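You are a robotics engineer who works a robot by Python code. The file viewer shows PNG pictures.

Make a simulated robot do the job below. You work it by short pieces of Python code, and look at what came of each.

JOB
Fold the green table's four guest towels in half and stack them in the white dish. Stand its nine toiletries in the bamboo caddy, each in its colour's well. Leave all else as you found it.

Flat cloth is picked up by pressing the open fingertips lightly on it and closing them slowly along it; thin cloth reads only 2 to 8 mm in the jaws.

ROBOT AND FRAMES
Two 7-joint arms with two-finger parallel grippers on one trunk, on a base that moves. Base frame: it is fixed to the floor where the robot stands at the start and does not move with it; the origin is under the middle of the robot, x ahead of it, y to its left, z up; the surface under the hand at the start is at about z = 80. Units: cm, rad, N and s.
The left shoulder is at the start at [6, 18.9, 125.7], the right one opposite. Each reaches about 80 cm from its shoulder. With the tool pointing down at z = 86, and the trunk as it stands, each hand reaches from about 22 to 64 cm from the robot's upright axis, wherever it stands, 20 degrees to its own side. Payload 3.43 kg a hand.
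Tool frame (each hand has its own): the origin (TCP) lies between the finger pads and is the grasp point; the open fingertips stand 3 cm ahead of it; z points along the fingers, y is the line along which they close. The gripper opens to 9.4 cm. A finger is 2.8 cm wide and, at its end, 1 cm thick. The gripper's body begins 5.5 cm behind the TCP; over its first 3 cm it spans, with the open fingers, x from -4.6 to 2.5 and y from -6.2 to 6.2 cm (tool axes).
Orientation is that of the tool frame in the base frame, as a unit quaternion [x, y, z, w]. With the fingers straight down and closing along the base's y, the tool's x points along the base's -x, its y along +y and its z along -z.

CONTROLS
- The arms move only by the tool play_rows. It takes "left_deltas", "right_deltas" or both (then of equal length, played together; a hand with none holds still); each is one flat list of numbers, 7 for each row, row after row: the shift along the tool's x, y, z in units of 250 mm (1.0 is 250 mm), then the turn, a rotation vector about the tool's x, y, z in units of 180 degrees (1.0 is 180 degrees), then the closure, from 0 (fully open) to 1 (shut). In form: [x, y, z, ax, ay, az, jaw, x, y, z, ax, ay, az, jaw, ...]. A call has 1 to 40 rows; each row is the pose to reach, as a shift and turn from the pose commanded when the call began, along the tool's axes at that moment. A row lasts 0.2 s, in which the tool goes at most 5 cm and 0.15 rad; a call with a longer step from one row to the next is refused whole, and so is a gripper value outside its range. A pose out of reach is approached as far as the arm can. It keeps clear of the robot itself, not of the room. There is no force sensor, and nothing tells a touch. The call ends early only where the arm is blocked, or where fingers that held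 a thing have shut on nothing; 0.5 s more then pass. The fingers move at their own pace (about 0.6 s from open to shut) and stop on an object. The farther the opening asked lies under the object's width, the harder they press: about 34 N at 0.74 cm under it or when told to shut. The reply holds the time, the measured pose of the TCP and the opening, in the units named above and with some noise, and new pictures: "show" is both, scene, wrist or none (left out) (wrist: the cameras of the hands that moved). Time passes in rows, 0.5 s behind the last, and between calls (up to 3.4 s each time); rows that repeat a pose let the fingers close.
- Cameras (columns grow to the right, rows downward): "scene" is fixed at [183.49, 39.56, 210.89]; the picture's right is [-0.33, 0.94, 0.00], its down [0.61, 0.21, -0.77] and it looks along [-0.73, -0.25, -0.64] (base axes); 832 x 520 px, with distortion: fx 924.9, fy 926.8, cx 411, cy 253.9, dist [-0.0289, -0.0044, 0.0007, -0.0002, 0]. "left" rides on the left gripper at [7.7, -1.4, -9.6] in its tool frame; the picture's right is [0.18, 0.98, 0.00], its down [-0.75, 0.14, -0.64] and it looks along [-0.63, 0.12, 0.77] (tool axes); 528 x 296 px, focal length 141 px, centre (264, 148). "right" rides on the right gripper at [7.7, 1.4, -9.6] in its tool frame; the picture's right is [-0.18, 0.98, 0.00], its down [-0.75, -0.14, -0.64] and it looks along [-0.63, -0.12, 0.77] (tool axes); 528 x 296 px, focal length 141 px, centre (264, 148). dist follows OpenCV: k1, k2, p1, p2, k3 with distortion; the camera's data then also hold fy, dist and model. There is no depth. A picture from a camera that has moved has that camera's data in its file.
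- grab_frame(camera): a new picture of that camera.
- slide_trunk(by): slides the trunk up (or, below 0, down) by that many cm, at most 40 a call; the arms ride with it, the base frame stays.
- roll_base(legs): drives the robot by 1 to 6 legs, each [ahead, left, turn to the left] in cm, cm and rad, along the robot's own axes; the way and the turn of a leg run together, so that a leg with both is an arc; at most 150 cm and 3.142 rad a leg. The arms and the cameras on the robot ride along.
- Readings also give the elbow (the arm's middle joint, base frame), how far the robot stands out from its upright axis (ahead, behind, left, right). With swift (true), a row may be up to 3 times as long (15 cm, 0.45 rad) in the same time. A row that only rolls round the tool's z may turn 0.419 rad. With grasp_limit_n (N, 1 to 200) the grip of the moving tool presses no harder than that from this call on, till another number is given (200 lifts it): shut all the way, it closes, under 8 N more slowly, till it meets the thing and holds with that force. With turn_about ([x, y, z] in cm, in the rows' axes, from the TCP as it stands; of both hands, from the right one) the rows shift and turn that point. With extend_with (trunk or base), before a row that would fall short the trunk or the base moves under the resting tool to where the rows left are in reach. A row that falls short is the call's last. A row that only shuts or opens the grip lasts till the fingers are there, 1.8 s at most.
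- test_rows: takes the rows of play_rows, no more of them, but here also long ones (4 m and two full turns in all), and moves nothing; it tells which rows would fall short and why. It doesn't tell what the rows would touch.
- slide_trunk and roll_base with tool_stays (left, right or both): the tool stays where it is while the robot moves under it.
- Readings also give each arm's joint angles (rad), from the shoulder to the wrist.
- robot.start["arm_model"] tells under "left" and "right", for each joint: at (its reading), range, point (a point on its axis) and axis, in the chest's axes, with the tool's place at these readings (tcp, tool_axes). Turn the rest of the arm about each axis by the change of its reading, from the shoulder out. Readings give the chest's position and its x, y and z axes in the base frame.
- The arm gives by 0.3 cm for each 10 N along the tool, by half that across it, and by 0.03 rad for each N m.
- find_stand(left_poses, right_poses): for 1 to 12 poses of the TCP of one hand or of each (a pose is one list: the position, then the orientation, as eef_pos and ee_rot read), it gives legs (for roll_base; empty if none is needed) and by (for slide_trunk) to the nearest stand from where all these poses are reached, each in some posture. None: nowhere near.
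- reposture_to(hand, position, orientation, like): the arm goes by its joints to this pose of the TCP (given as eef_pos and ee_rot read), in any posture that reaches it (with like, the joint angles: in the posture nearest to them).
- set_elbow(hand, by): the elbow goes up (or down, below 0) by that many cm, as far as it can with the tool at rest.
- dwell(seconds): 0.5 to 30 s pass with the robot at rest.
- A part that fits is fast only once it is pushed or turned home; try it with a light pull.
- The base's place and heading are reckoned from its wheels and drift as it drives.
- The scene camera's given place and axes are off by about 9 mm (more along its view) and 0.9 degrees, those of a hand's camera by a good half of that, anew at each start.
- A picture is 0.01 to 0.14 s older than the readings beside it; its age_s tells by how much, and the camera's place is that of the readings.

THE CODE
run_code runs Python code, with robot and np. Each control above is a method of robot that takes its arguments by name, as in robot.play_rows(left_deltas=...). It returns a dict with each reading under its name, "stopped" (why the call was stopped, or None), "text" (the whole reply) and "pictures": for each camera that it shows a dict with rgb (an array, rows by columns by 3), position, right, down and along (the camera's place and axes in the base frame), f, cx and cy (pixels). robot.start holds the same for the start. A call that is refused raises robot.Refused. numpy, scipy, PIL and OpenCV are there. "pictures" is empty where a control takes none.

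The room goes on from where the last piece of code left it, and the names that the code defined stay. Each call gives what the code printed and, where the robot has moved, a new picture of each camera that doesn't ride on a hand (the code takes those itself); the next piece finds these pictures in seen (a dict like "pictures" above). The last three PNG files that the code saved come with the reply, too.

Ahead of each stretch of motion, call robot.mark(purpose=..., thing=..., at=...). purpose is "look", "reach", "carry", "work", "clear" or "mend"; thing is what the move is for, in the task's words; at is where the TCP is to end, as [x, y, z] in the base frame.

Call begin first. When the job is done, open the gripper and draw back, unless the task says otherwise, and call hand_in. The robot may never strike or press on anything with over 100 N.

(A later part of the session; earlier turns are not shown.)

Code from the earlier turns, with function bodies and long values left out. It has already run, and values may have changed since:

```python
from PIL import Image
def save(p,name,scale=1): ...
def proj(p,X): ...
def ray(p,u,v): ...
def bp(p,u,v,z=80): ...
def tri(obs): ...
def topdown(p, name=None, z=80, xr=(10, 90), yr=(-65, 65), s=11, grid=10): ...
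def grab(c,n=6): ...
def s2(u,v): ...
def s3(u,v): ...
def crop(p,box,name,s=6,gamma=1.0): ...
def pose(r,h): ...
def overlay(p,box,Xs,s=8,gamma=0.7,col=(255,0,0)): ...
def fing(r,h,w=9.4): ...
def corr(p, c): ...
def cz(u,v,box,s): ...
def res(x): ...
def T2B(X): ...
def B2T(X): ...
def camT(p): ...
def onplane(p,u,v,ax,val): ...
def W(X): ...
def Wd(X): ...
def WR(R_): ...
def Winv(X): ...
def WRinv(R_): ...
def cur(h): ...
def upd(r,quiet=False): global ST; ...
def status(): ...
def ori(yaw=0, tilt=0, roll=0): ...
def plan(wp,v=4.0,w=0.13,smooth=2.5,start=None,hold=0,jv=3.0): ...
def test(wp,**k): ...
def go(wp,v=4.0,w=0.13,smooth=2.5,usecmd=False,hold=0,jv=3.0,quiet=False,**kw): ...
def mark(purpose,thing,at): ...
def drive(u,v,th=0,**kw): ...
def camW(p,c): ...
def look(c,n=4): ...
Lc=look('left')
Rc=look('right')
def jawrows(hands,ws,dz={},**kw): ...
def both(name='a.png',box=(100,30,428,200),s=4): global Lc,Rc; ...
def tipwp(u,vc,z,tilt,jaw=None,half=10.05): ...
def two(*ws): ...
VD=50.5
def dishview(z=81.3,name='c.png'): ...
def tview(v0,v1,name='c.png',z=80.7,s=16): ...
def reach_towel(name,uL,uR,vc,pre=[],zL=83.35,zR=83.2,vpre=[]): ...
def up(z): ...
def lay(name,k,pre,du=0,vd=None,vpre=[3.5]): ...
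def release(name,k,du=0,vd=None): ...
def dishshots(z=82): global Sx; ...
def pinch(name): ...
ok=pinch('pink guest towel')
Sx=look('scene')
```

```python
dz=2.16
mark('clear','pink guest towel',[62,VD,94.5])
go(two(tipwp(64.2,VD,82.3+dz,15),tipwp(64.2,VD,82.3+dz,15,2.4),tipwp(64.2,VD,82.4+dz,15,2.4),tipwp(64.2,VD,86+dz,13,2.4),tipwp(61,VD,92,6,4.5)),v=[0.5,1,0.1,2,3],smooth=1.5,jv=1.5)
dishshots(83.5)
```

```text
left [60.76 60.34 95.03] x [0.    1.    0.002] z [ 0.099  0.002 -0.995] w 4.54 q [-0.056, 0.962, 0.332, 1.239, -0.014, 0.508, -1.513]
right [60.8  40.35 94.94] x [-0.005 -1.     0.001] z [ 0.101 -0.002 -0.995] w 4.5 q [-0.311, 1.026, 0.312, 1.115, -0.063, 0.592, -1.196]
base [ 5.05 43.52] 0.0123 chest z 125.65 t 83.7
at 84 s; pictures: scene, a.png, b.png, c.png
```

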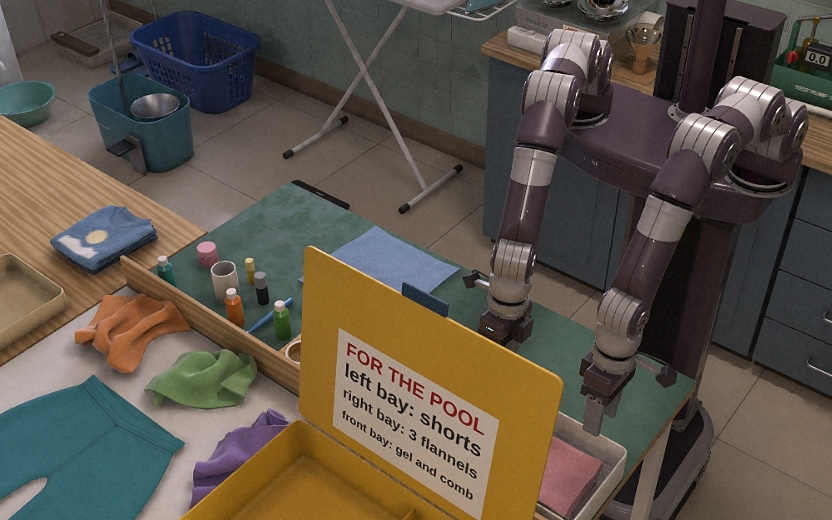

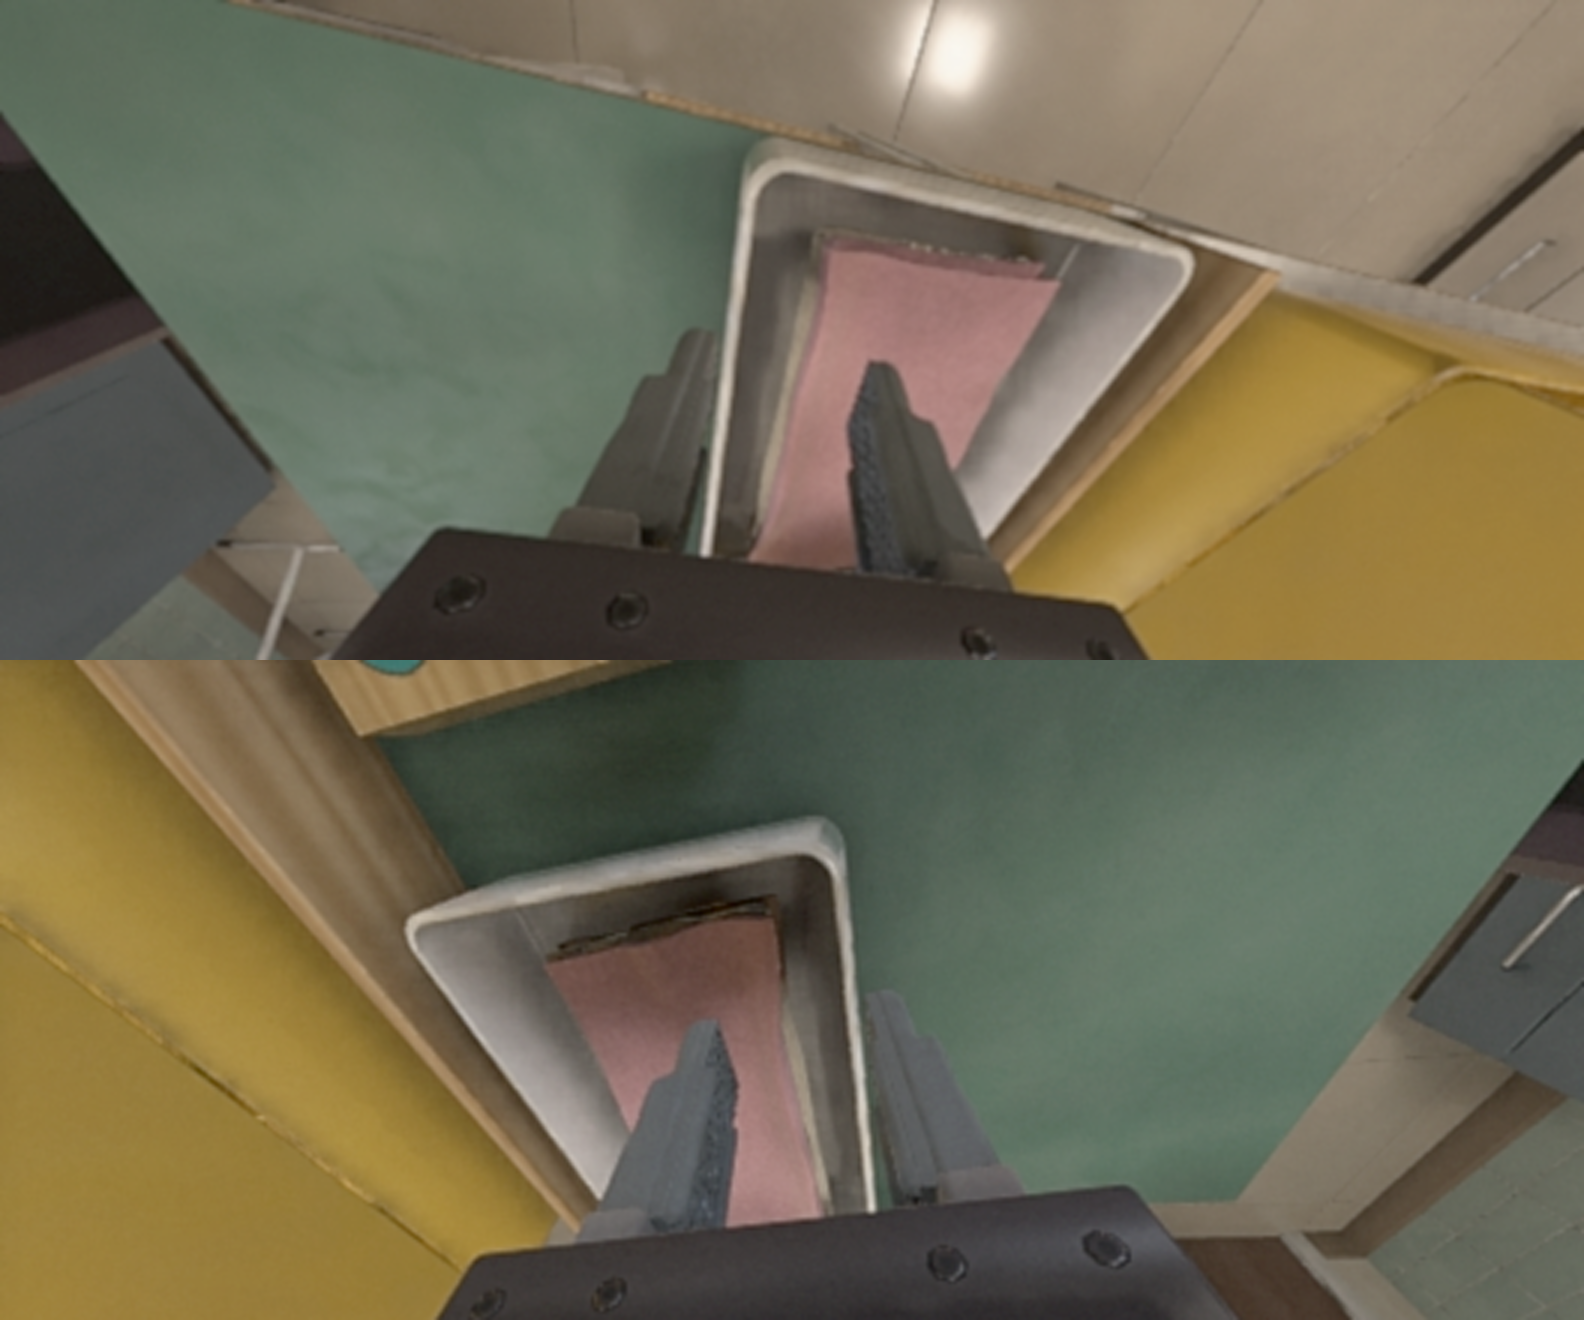

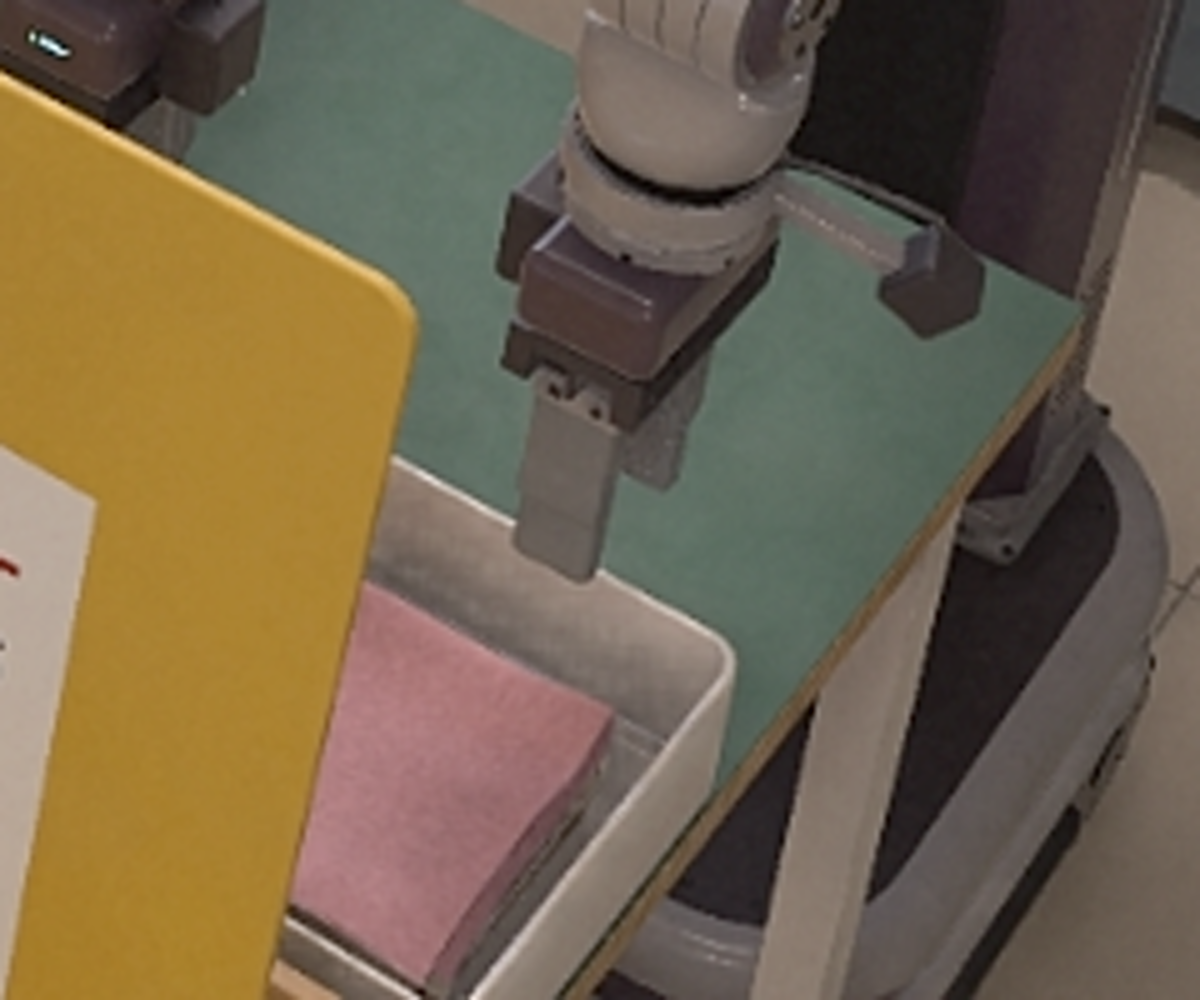

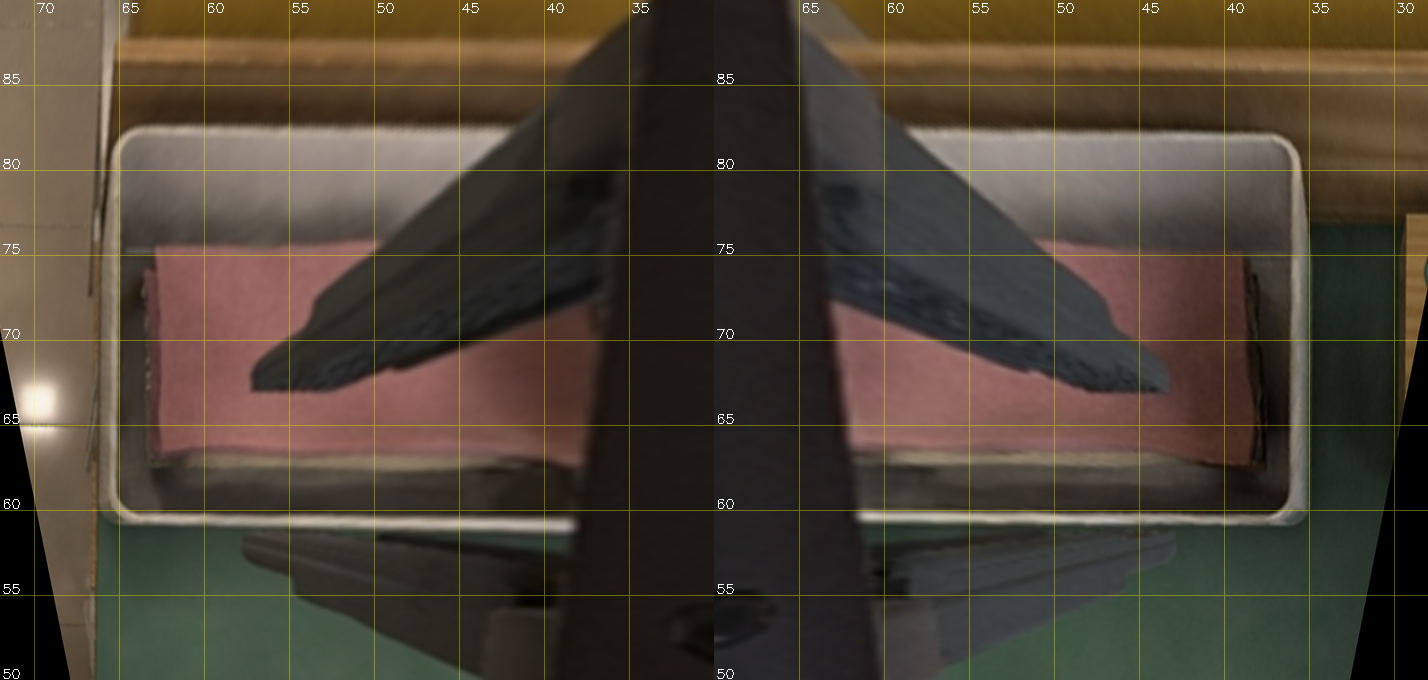

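```python
mark('reach','blue guest towel',[60.8,24,95])
drive(5.2,17,0)
both(box=(0,0,528,220),s=3)
IDC=(Lc['id'],Rc['id'])
a=topdown(Lc,None,z=84,xr=(55,85),yr=(-10,36),s=28,grid=5);b=topdown(Rc,None,z=84,xr=(55,85),yr=(-10,36),s=28,grid=5)
Image.fromarray(np.vstack([a,b])).save('b.png')
tview(-5,37)
```

```text
left [61.14 33.15 95.01] x [0.012 1.    0.   ] z [ 0.099 -0.001 -0.995] w 4.54 q [-0.056, 0.962, 0.332, 1.239, -0.014, 0.508, -1.513]
right [60.89 13.09 95.01] x [-0.017 -1.     0.005] z [ 0.1   -0.007 -0.995] w 4.5 q [-0.311, 1.025, 0.312, 1.117, -0.063, 0.59, -1.197]
base [ 5.29 16.73] -0.0047 chest z 125.66 t 85.8
at 86 s; pictures: scene, a.png, b.png, c.png
```

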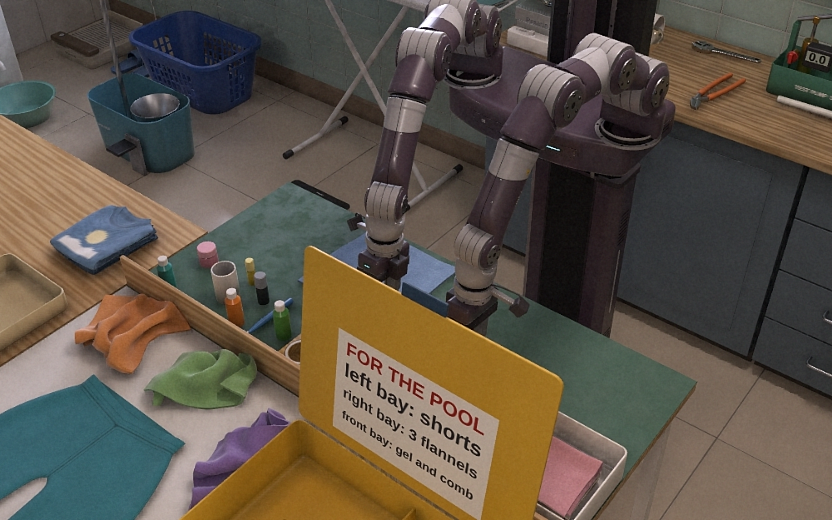

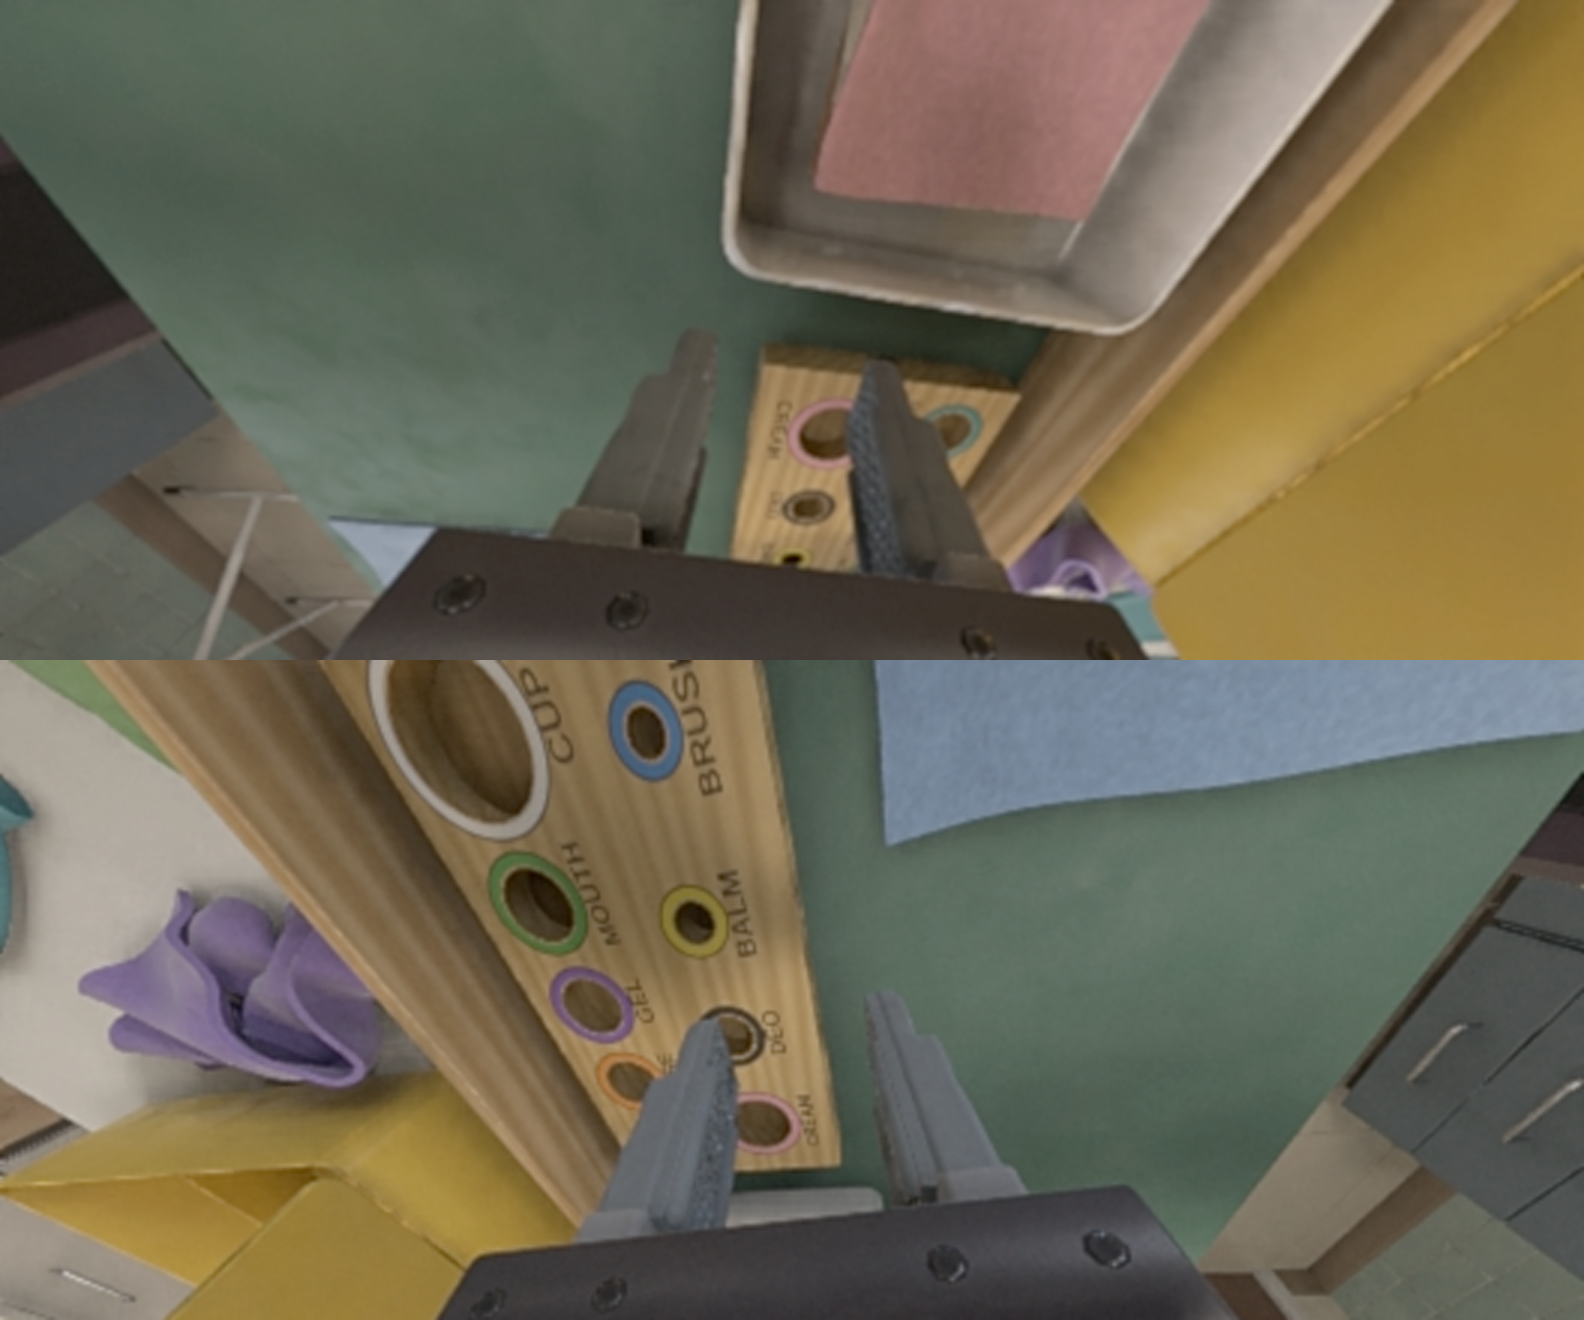

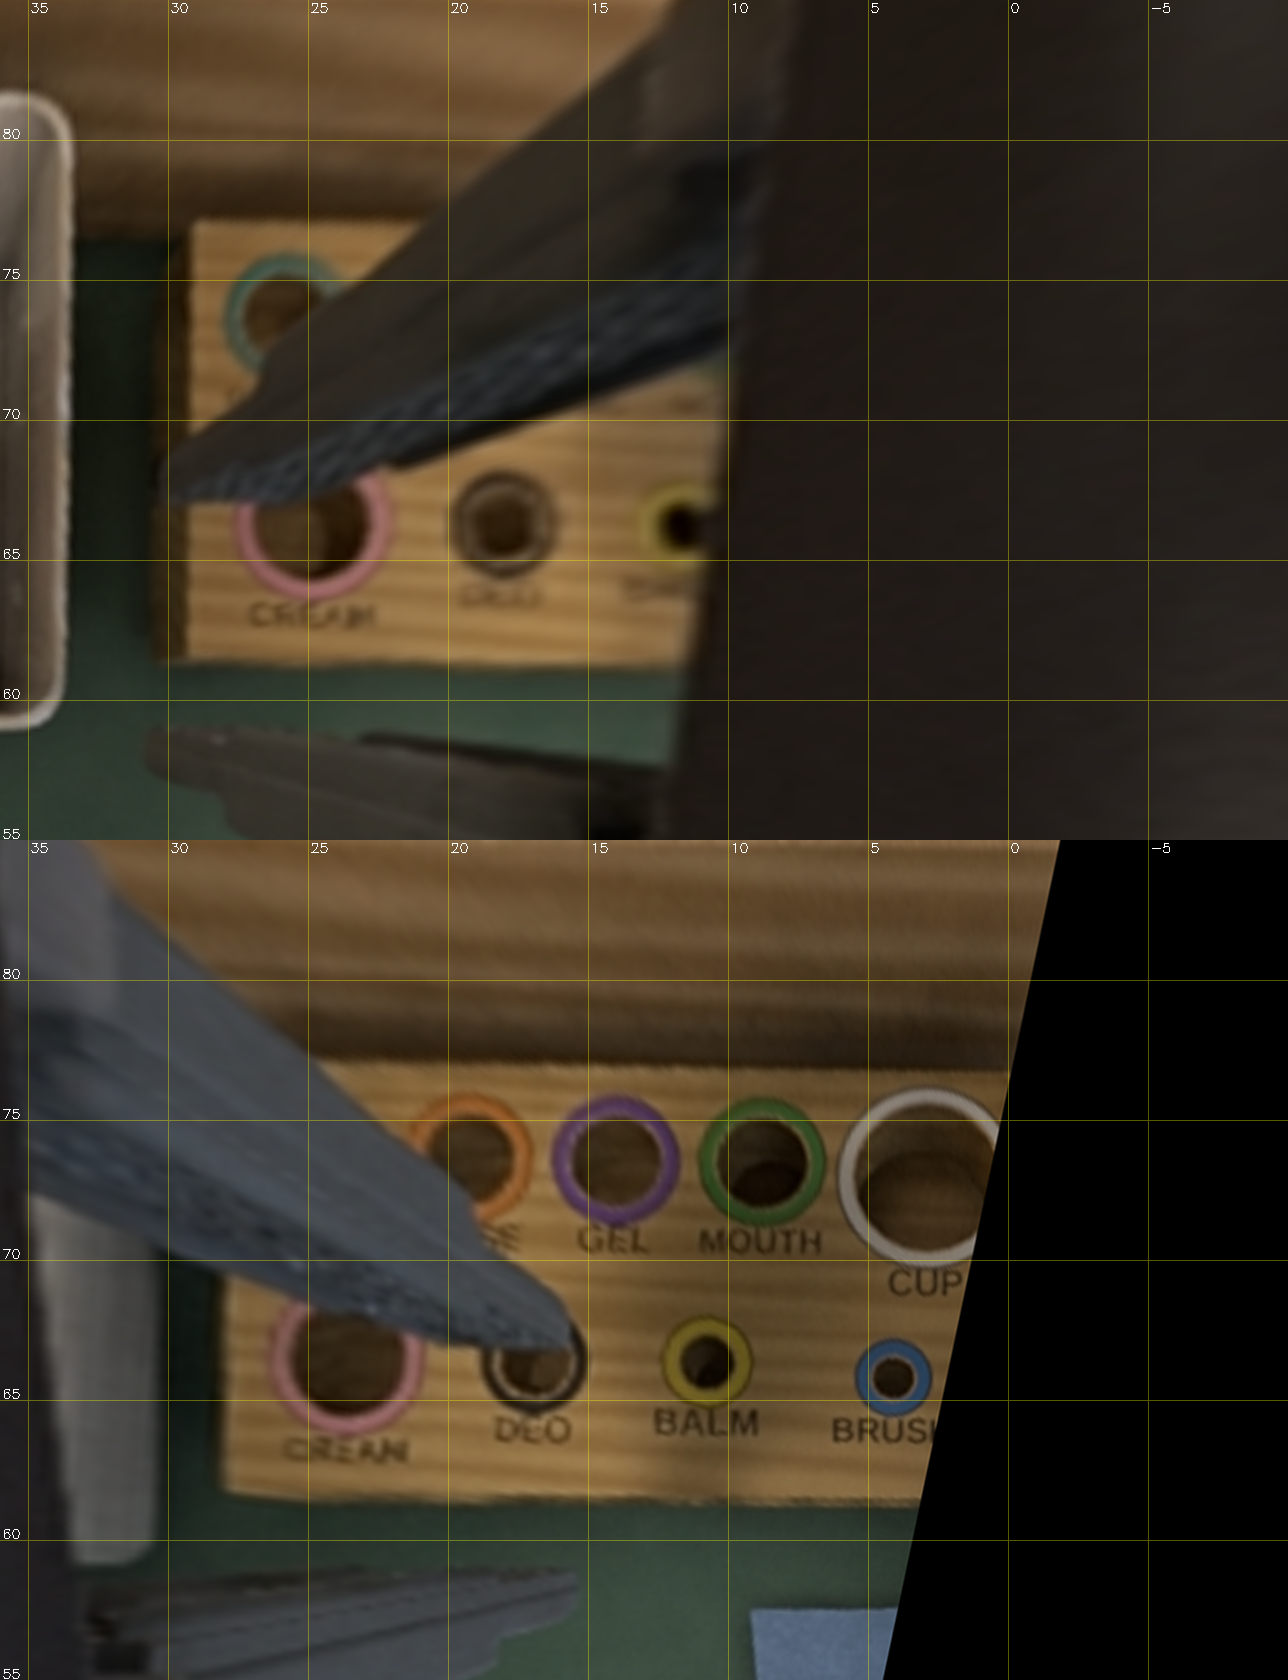

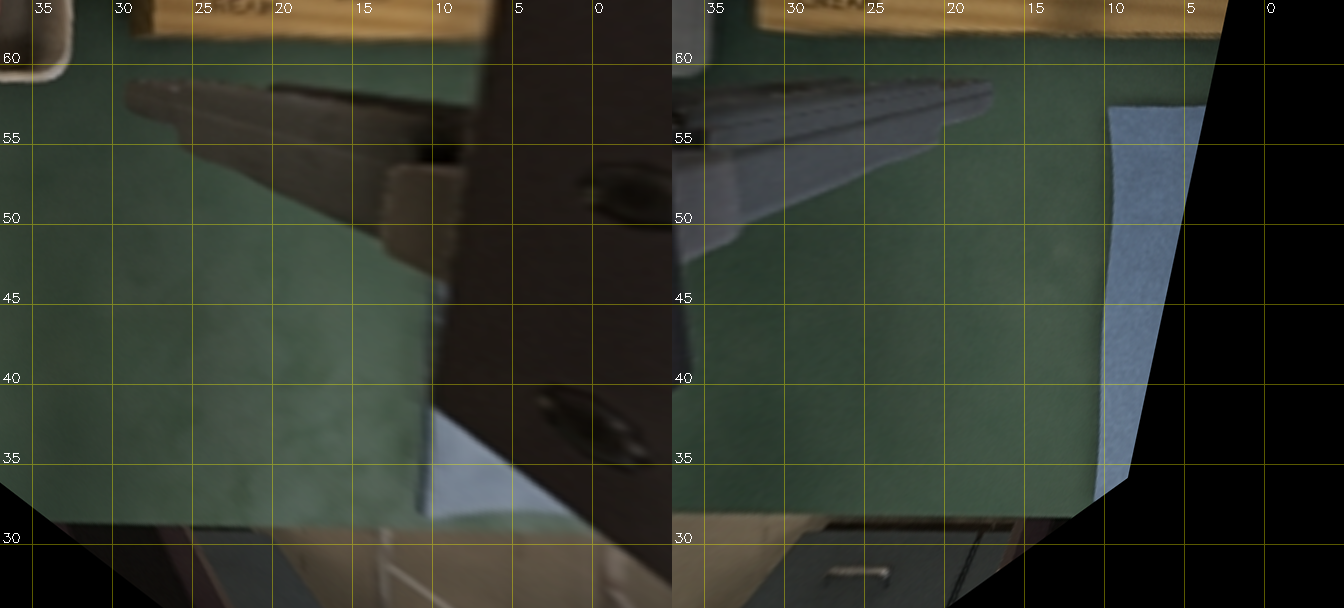

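```python
reach_towel('blue guest towel',45.05,44.6,-2.7,[tipwp(49,12,90,2,5)],vpre=[4])
```

```text
left [44.99  7.04 83.72] x [0.001 1.    0.003] z [ 0.002  0.003 -1.   ] w 4.84 q [-0.703, 1.182, 0.414, 1.148, -0.012, 0.396, -0.855]
right [ 44.61 -13.09  83.4 ] x [ 0.    -1.    -0.003] z [ 0.007  0.003 -1.   ] w 4.95 q [0.316, 0.97, 0.648, 1.422, 0.056, 0.098, -1.944]
base [ 5.28 16.7 ] -0.0047 chest z 125.68 t 89.3
at 89 s; pictures: scene, a.png, c.png
```

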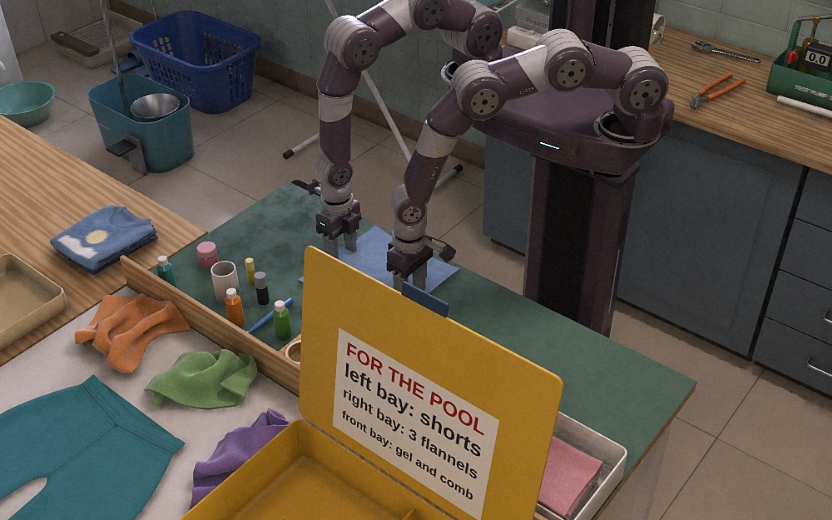

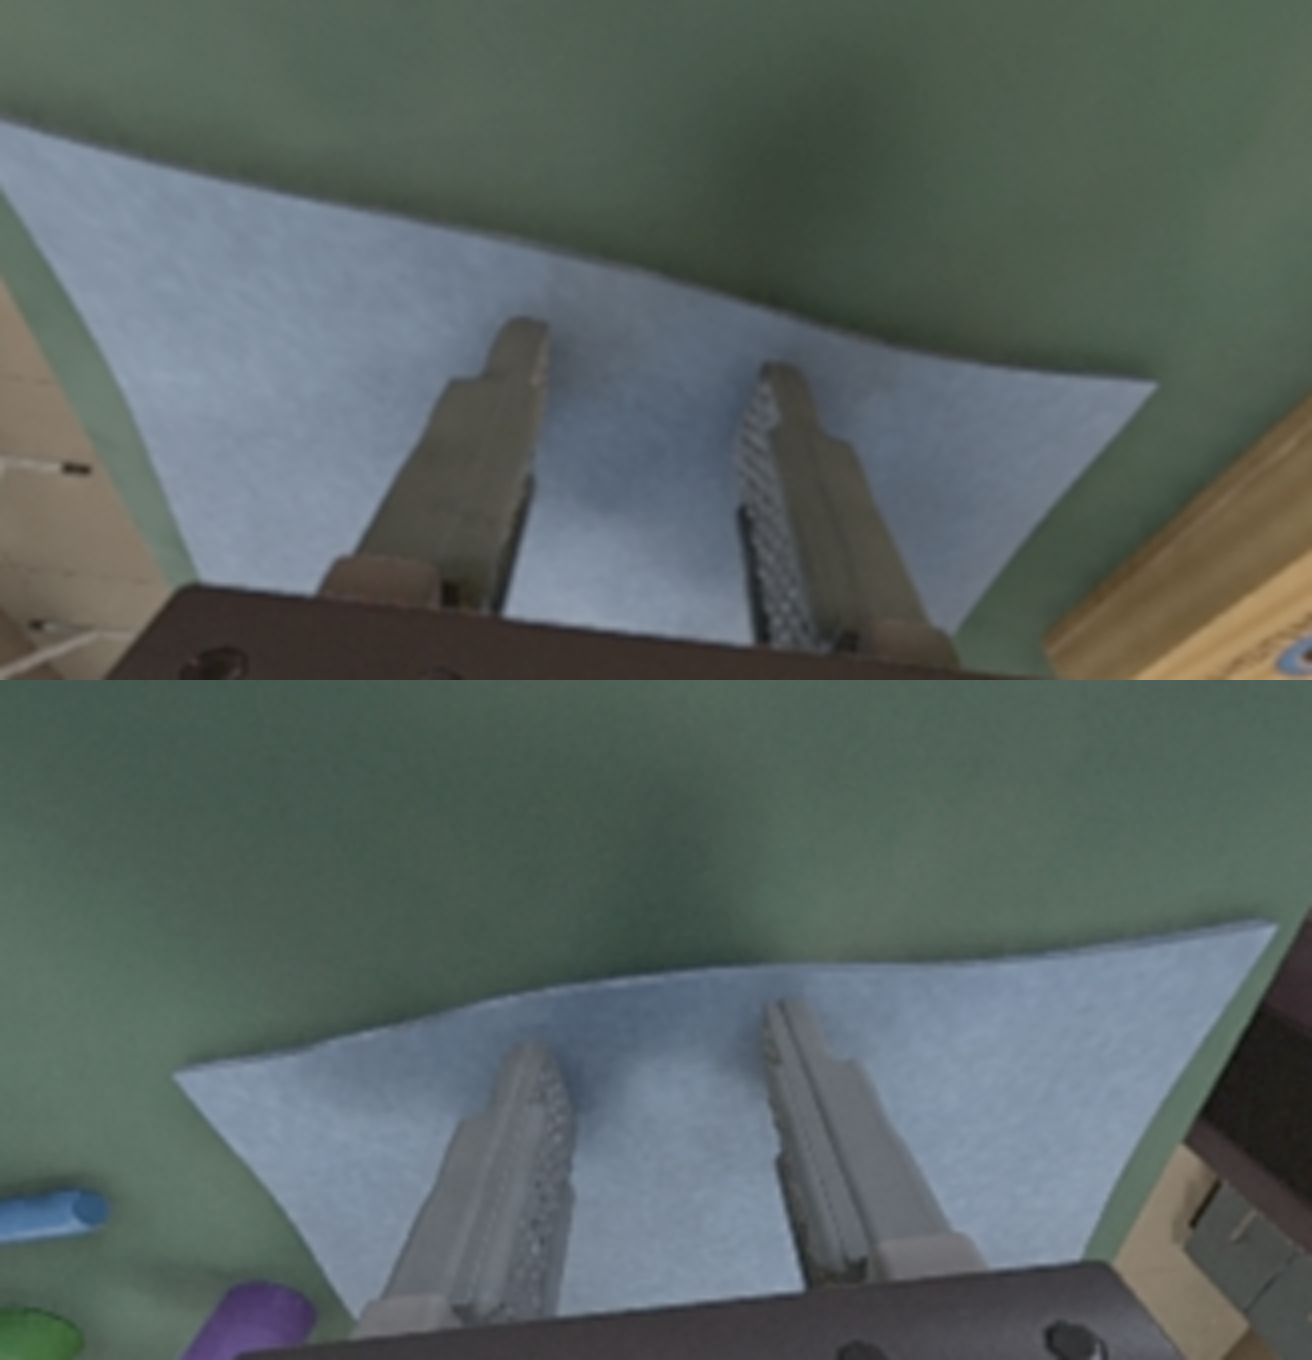

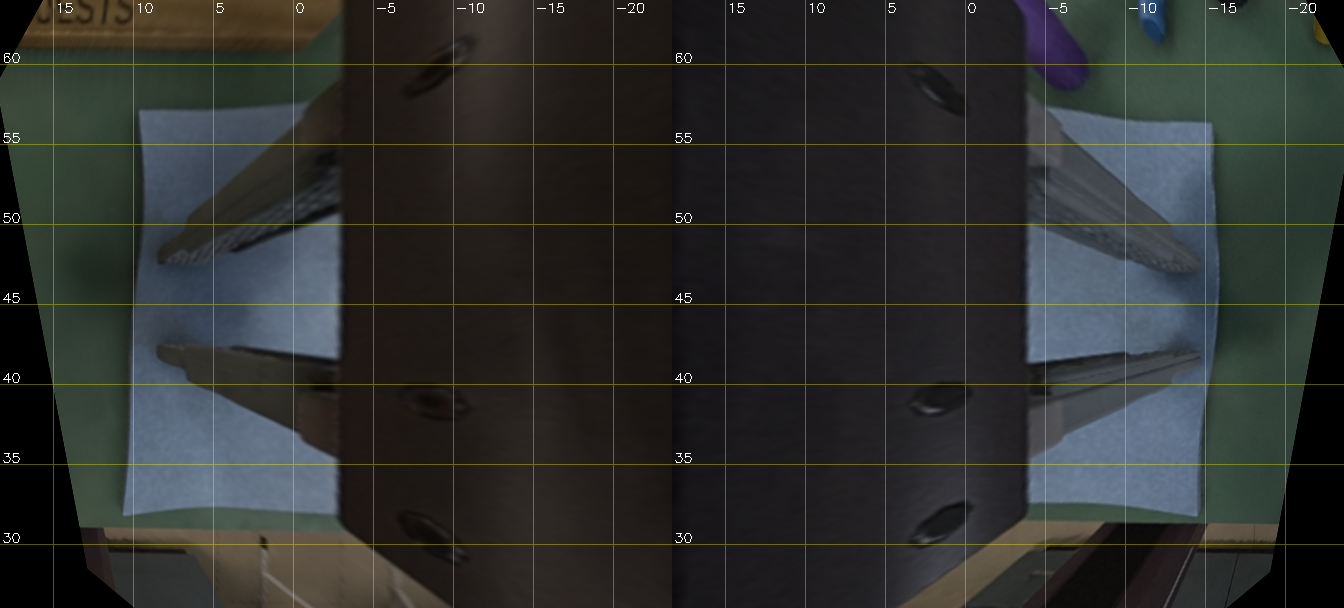

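```python
ok=pinch('blue guest towel')
if ok:
    mark('work','blue guest towel',[44.9,-3,101])
    go(two(up(96),up(101)),v=[2.2,3],usecmd=True)
both(box=(0,0,528,220),s=3); IDB=(Lc['id'],Rc['id']); Sx=look('scene');crop(Sx,(280,110,520,310),'b.png',5,0.8)
```

```text
left [45.    6.94 83.74] x [-0.001  1.     0.002] z [ 0.004  0.002 -1.   ] w 0.62 q [-0.703, 1.182, 0.414, 1.148, -0.01, 0.396, -0.853]
right [ 44.69 -13.1   83.42] x [ 0.001 -1.    -0.003] z [ 0.002  0.003 -1.   ] w 0.6 q [0.314, 0.977, 0.632, 1.429, 0.044, 0.101, -1.934]
base [ 5.29 16.71] -0.0047 chest z 125.66 t 97.5
left [ 45.03   7.19 100.87] x [-0.001  1.     0.003] z [ 0.002  0.003 -1.   ] w 0.45 q [-0.7, 0.7, 0.396, 1.454, -0.007, 0.59, -0.859]
right [ 44.6  -12.88 100.86] x [ 0.003 -1.    -0.006] z [ 0.002  0.006 -1.   ] w 0.44 q [0.311, 0.45, 0.553, 1.78, 0.016, 0.358, -1.904]
base [ 5.29 16.71] -0.0047 chest z 125.67 t 100.6
at 101 s; pictures: scene, a.png, b.png
```

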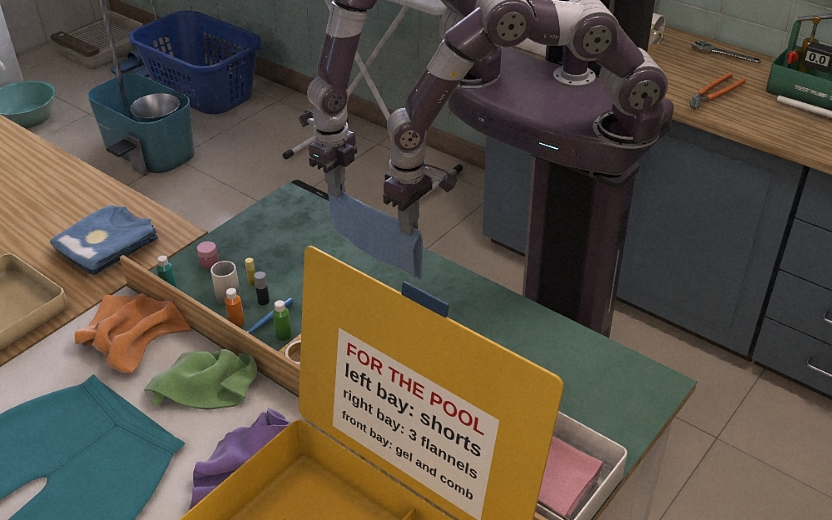

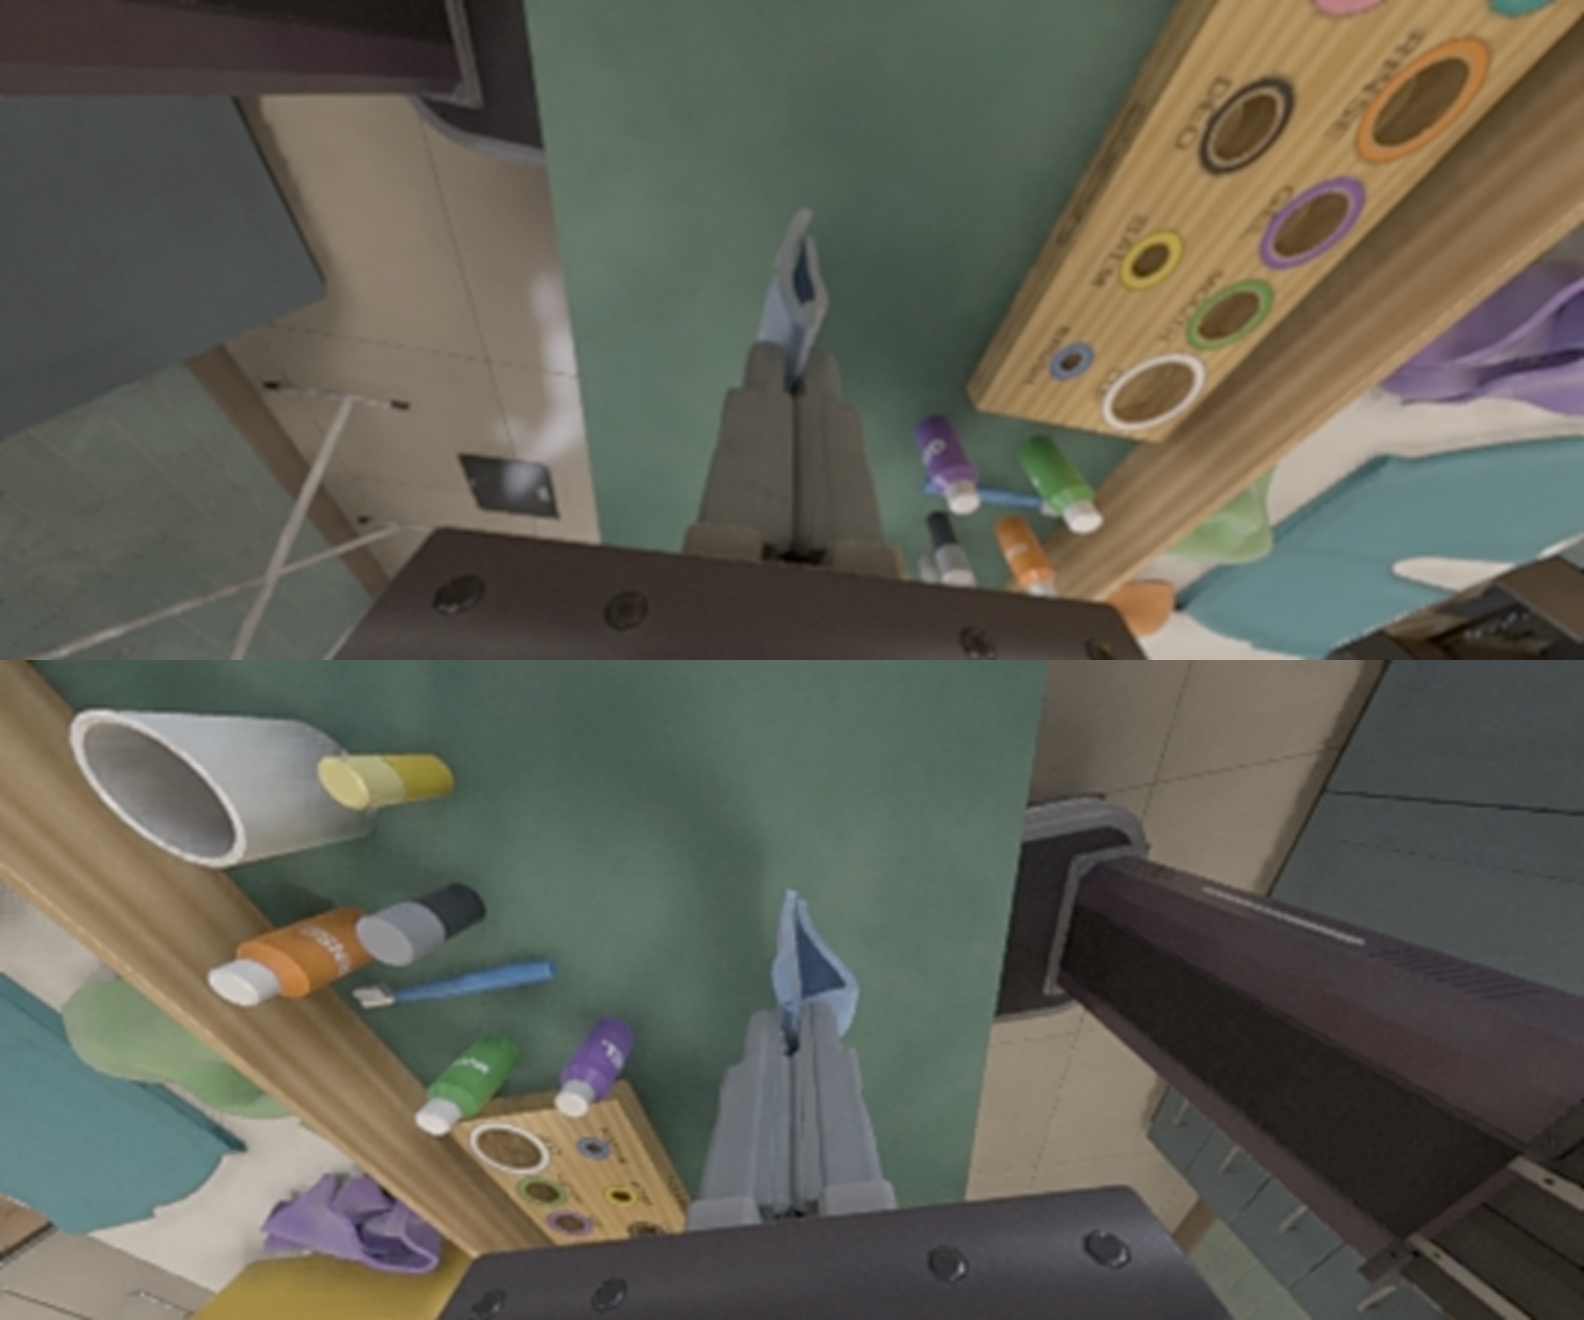

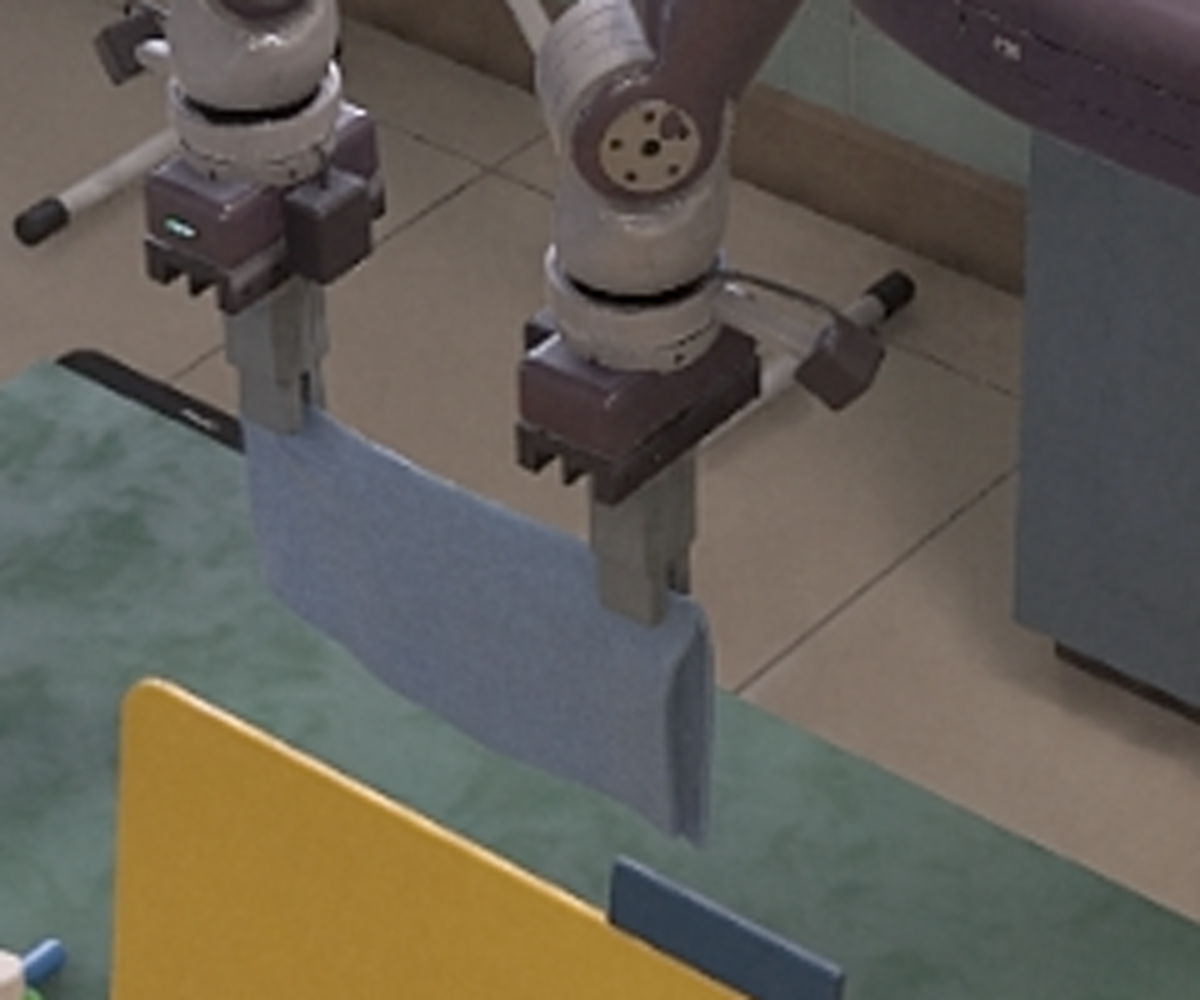

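```python
mark('carry','blue guest towel',[44.9,24.3,101])
drive(5.2,44,0)
both(box=(0,0,528,220),s=3); IDD=(Lc['id'],Rc['id'])
a=topdown(Lc,None,z=80.6,xr=(25,90),yr=(-5,50),s=12,grid=5);b=topdown(Rc,None,z=80.6,xr=(25,90),yr=(0,60),s=12,grid=5)
Image.fromarray(np.hstack([a,b])).save('c.png')
```

```text
left [ 44.99  34.97 100.92] x [-0.009  1.     0.002] z [ 0.001  0.002 -1.   ] w 0.45 q [-0.7, 0.7, 0.398, 1.454, -0.007, 0.588, -0.86]
right [ 44.75  14.87 100.86] x [ 0.01  -1.    -0.006] z [ 0.002  0.006 -1.   ] w 0.44 q [0.311, 0.45, 0.553, 1.778, 0.016, 0.358, -1.904]
base [ 5.3  44.39] 0.0033 chest z 125.67 t 103.7
at 104 s; pictures: scene, a.png, c.png
```

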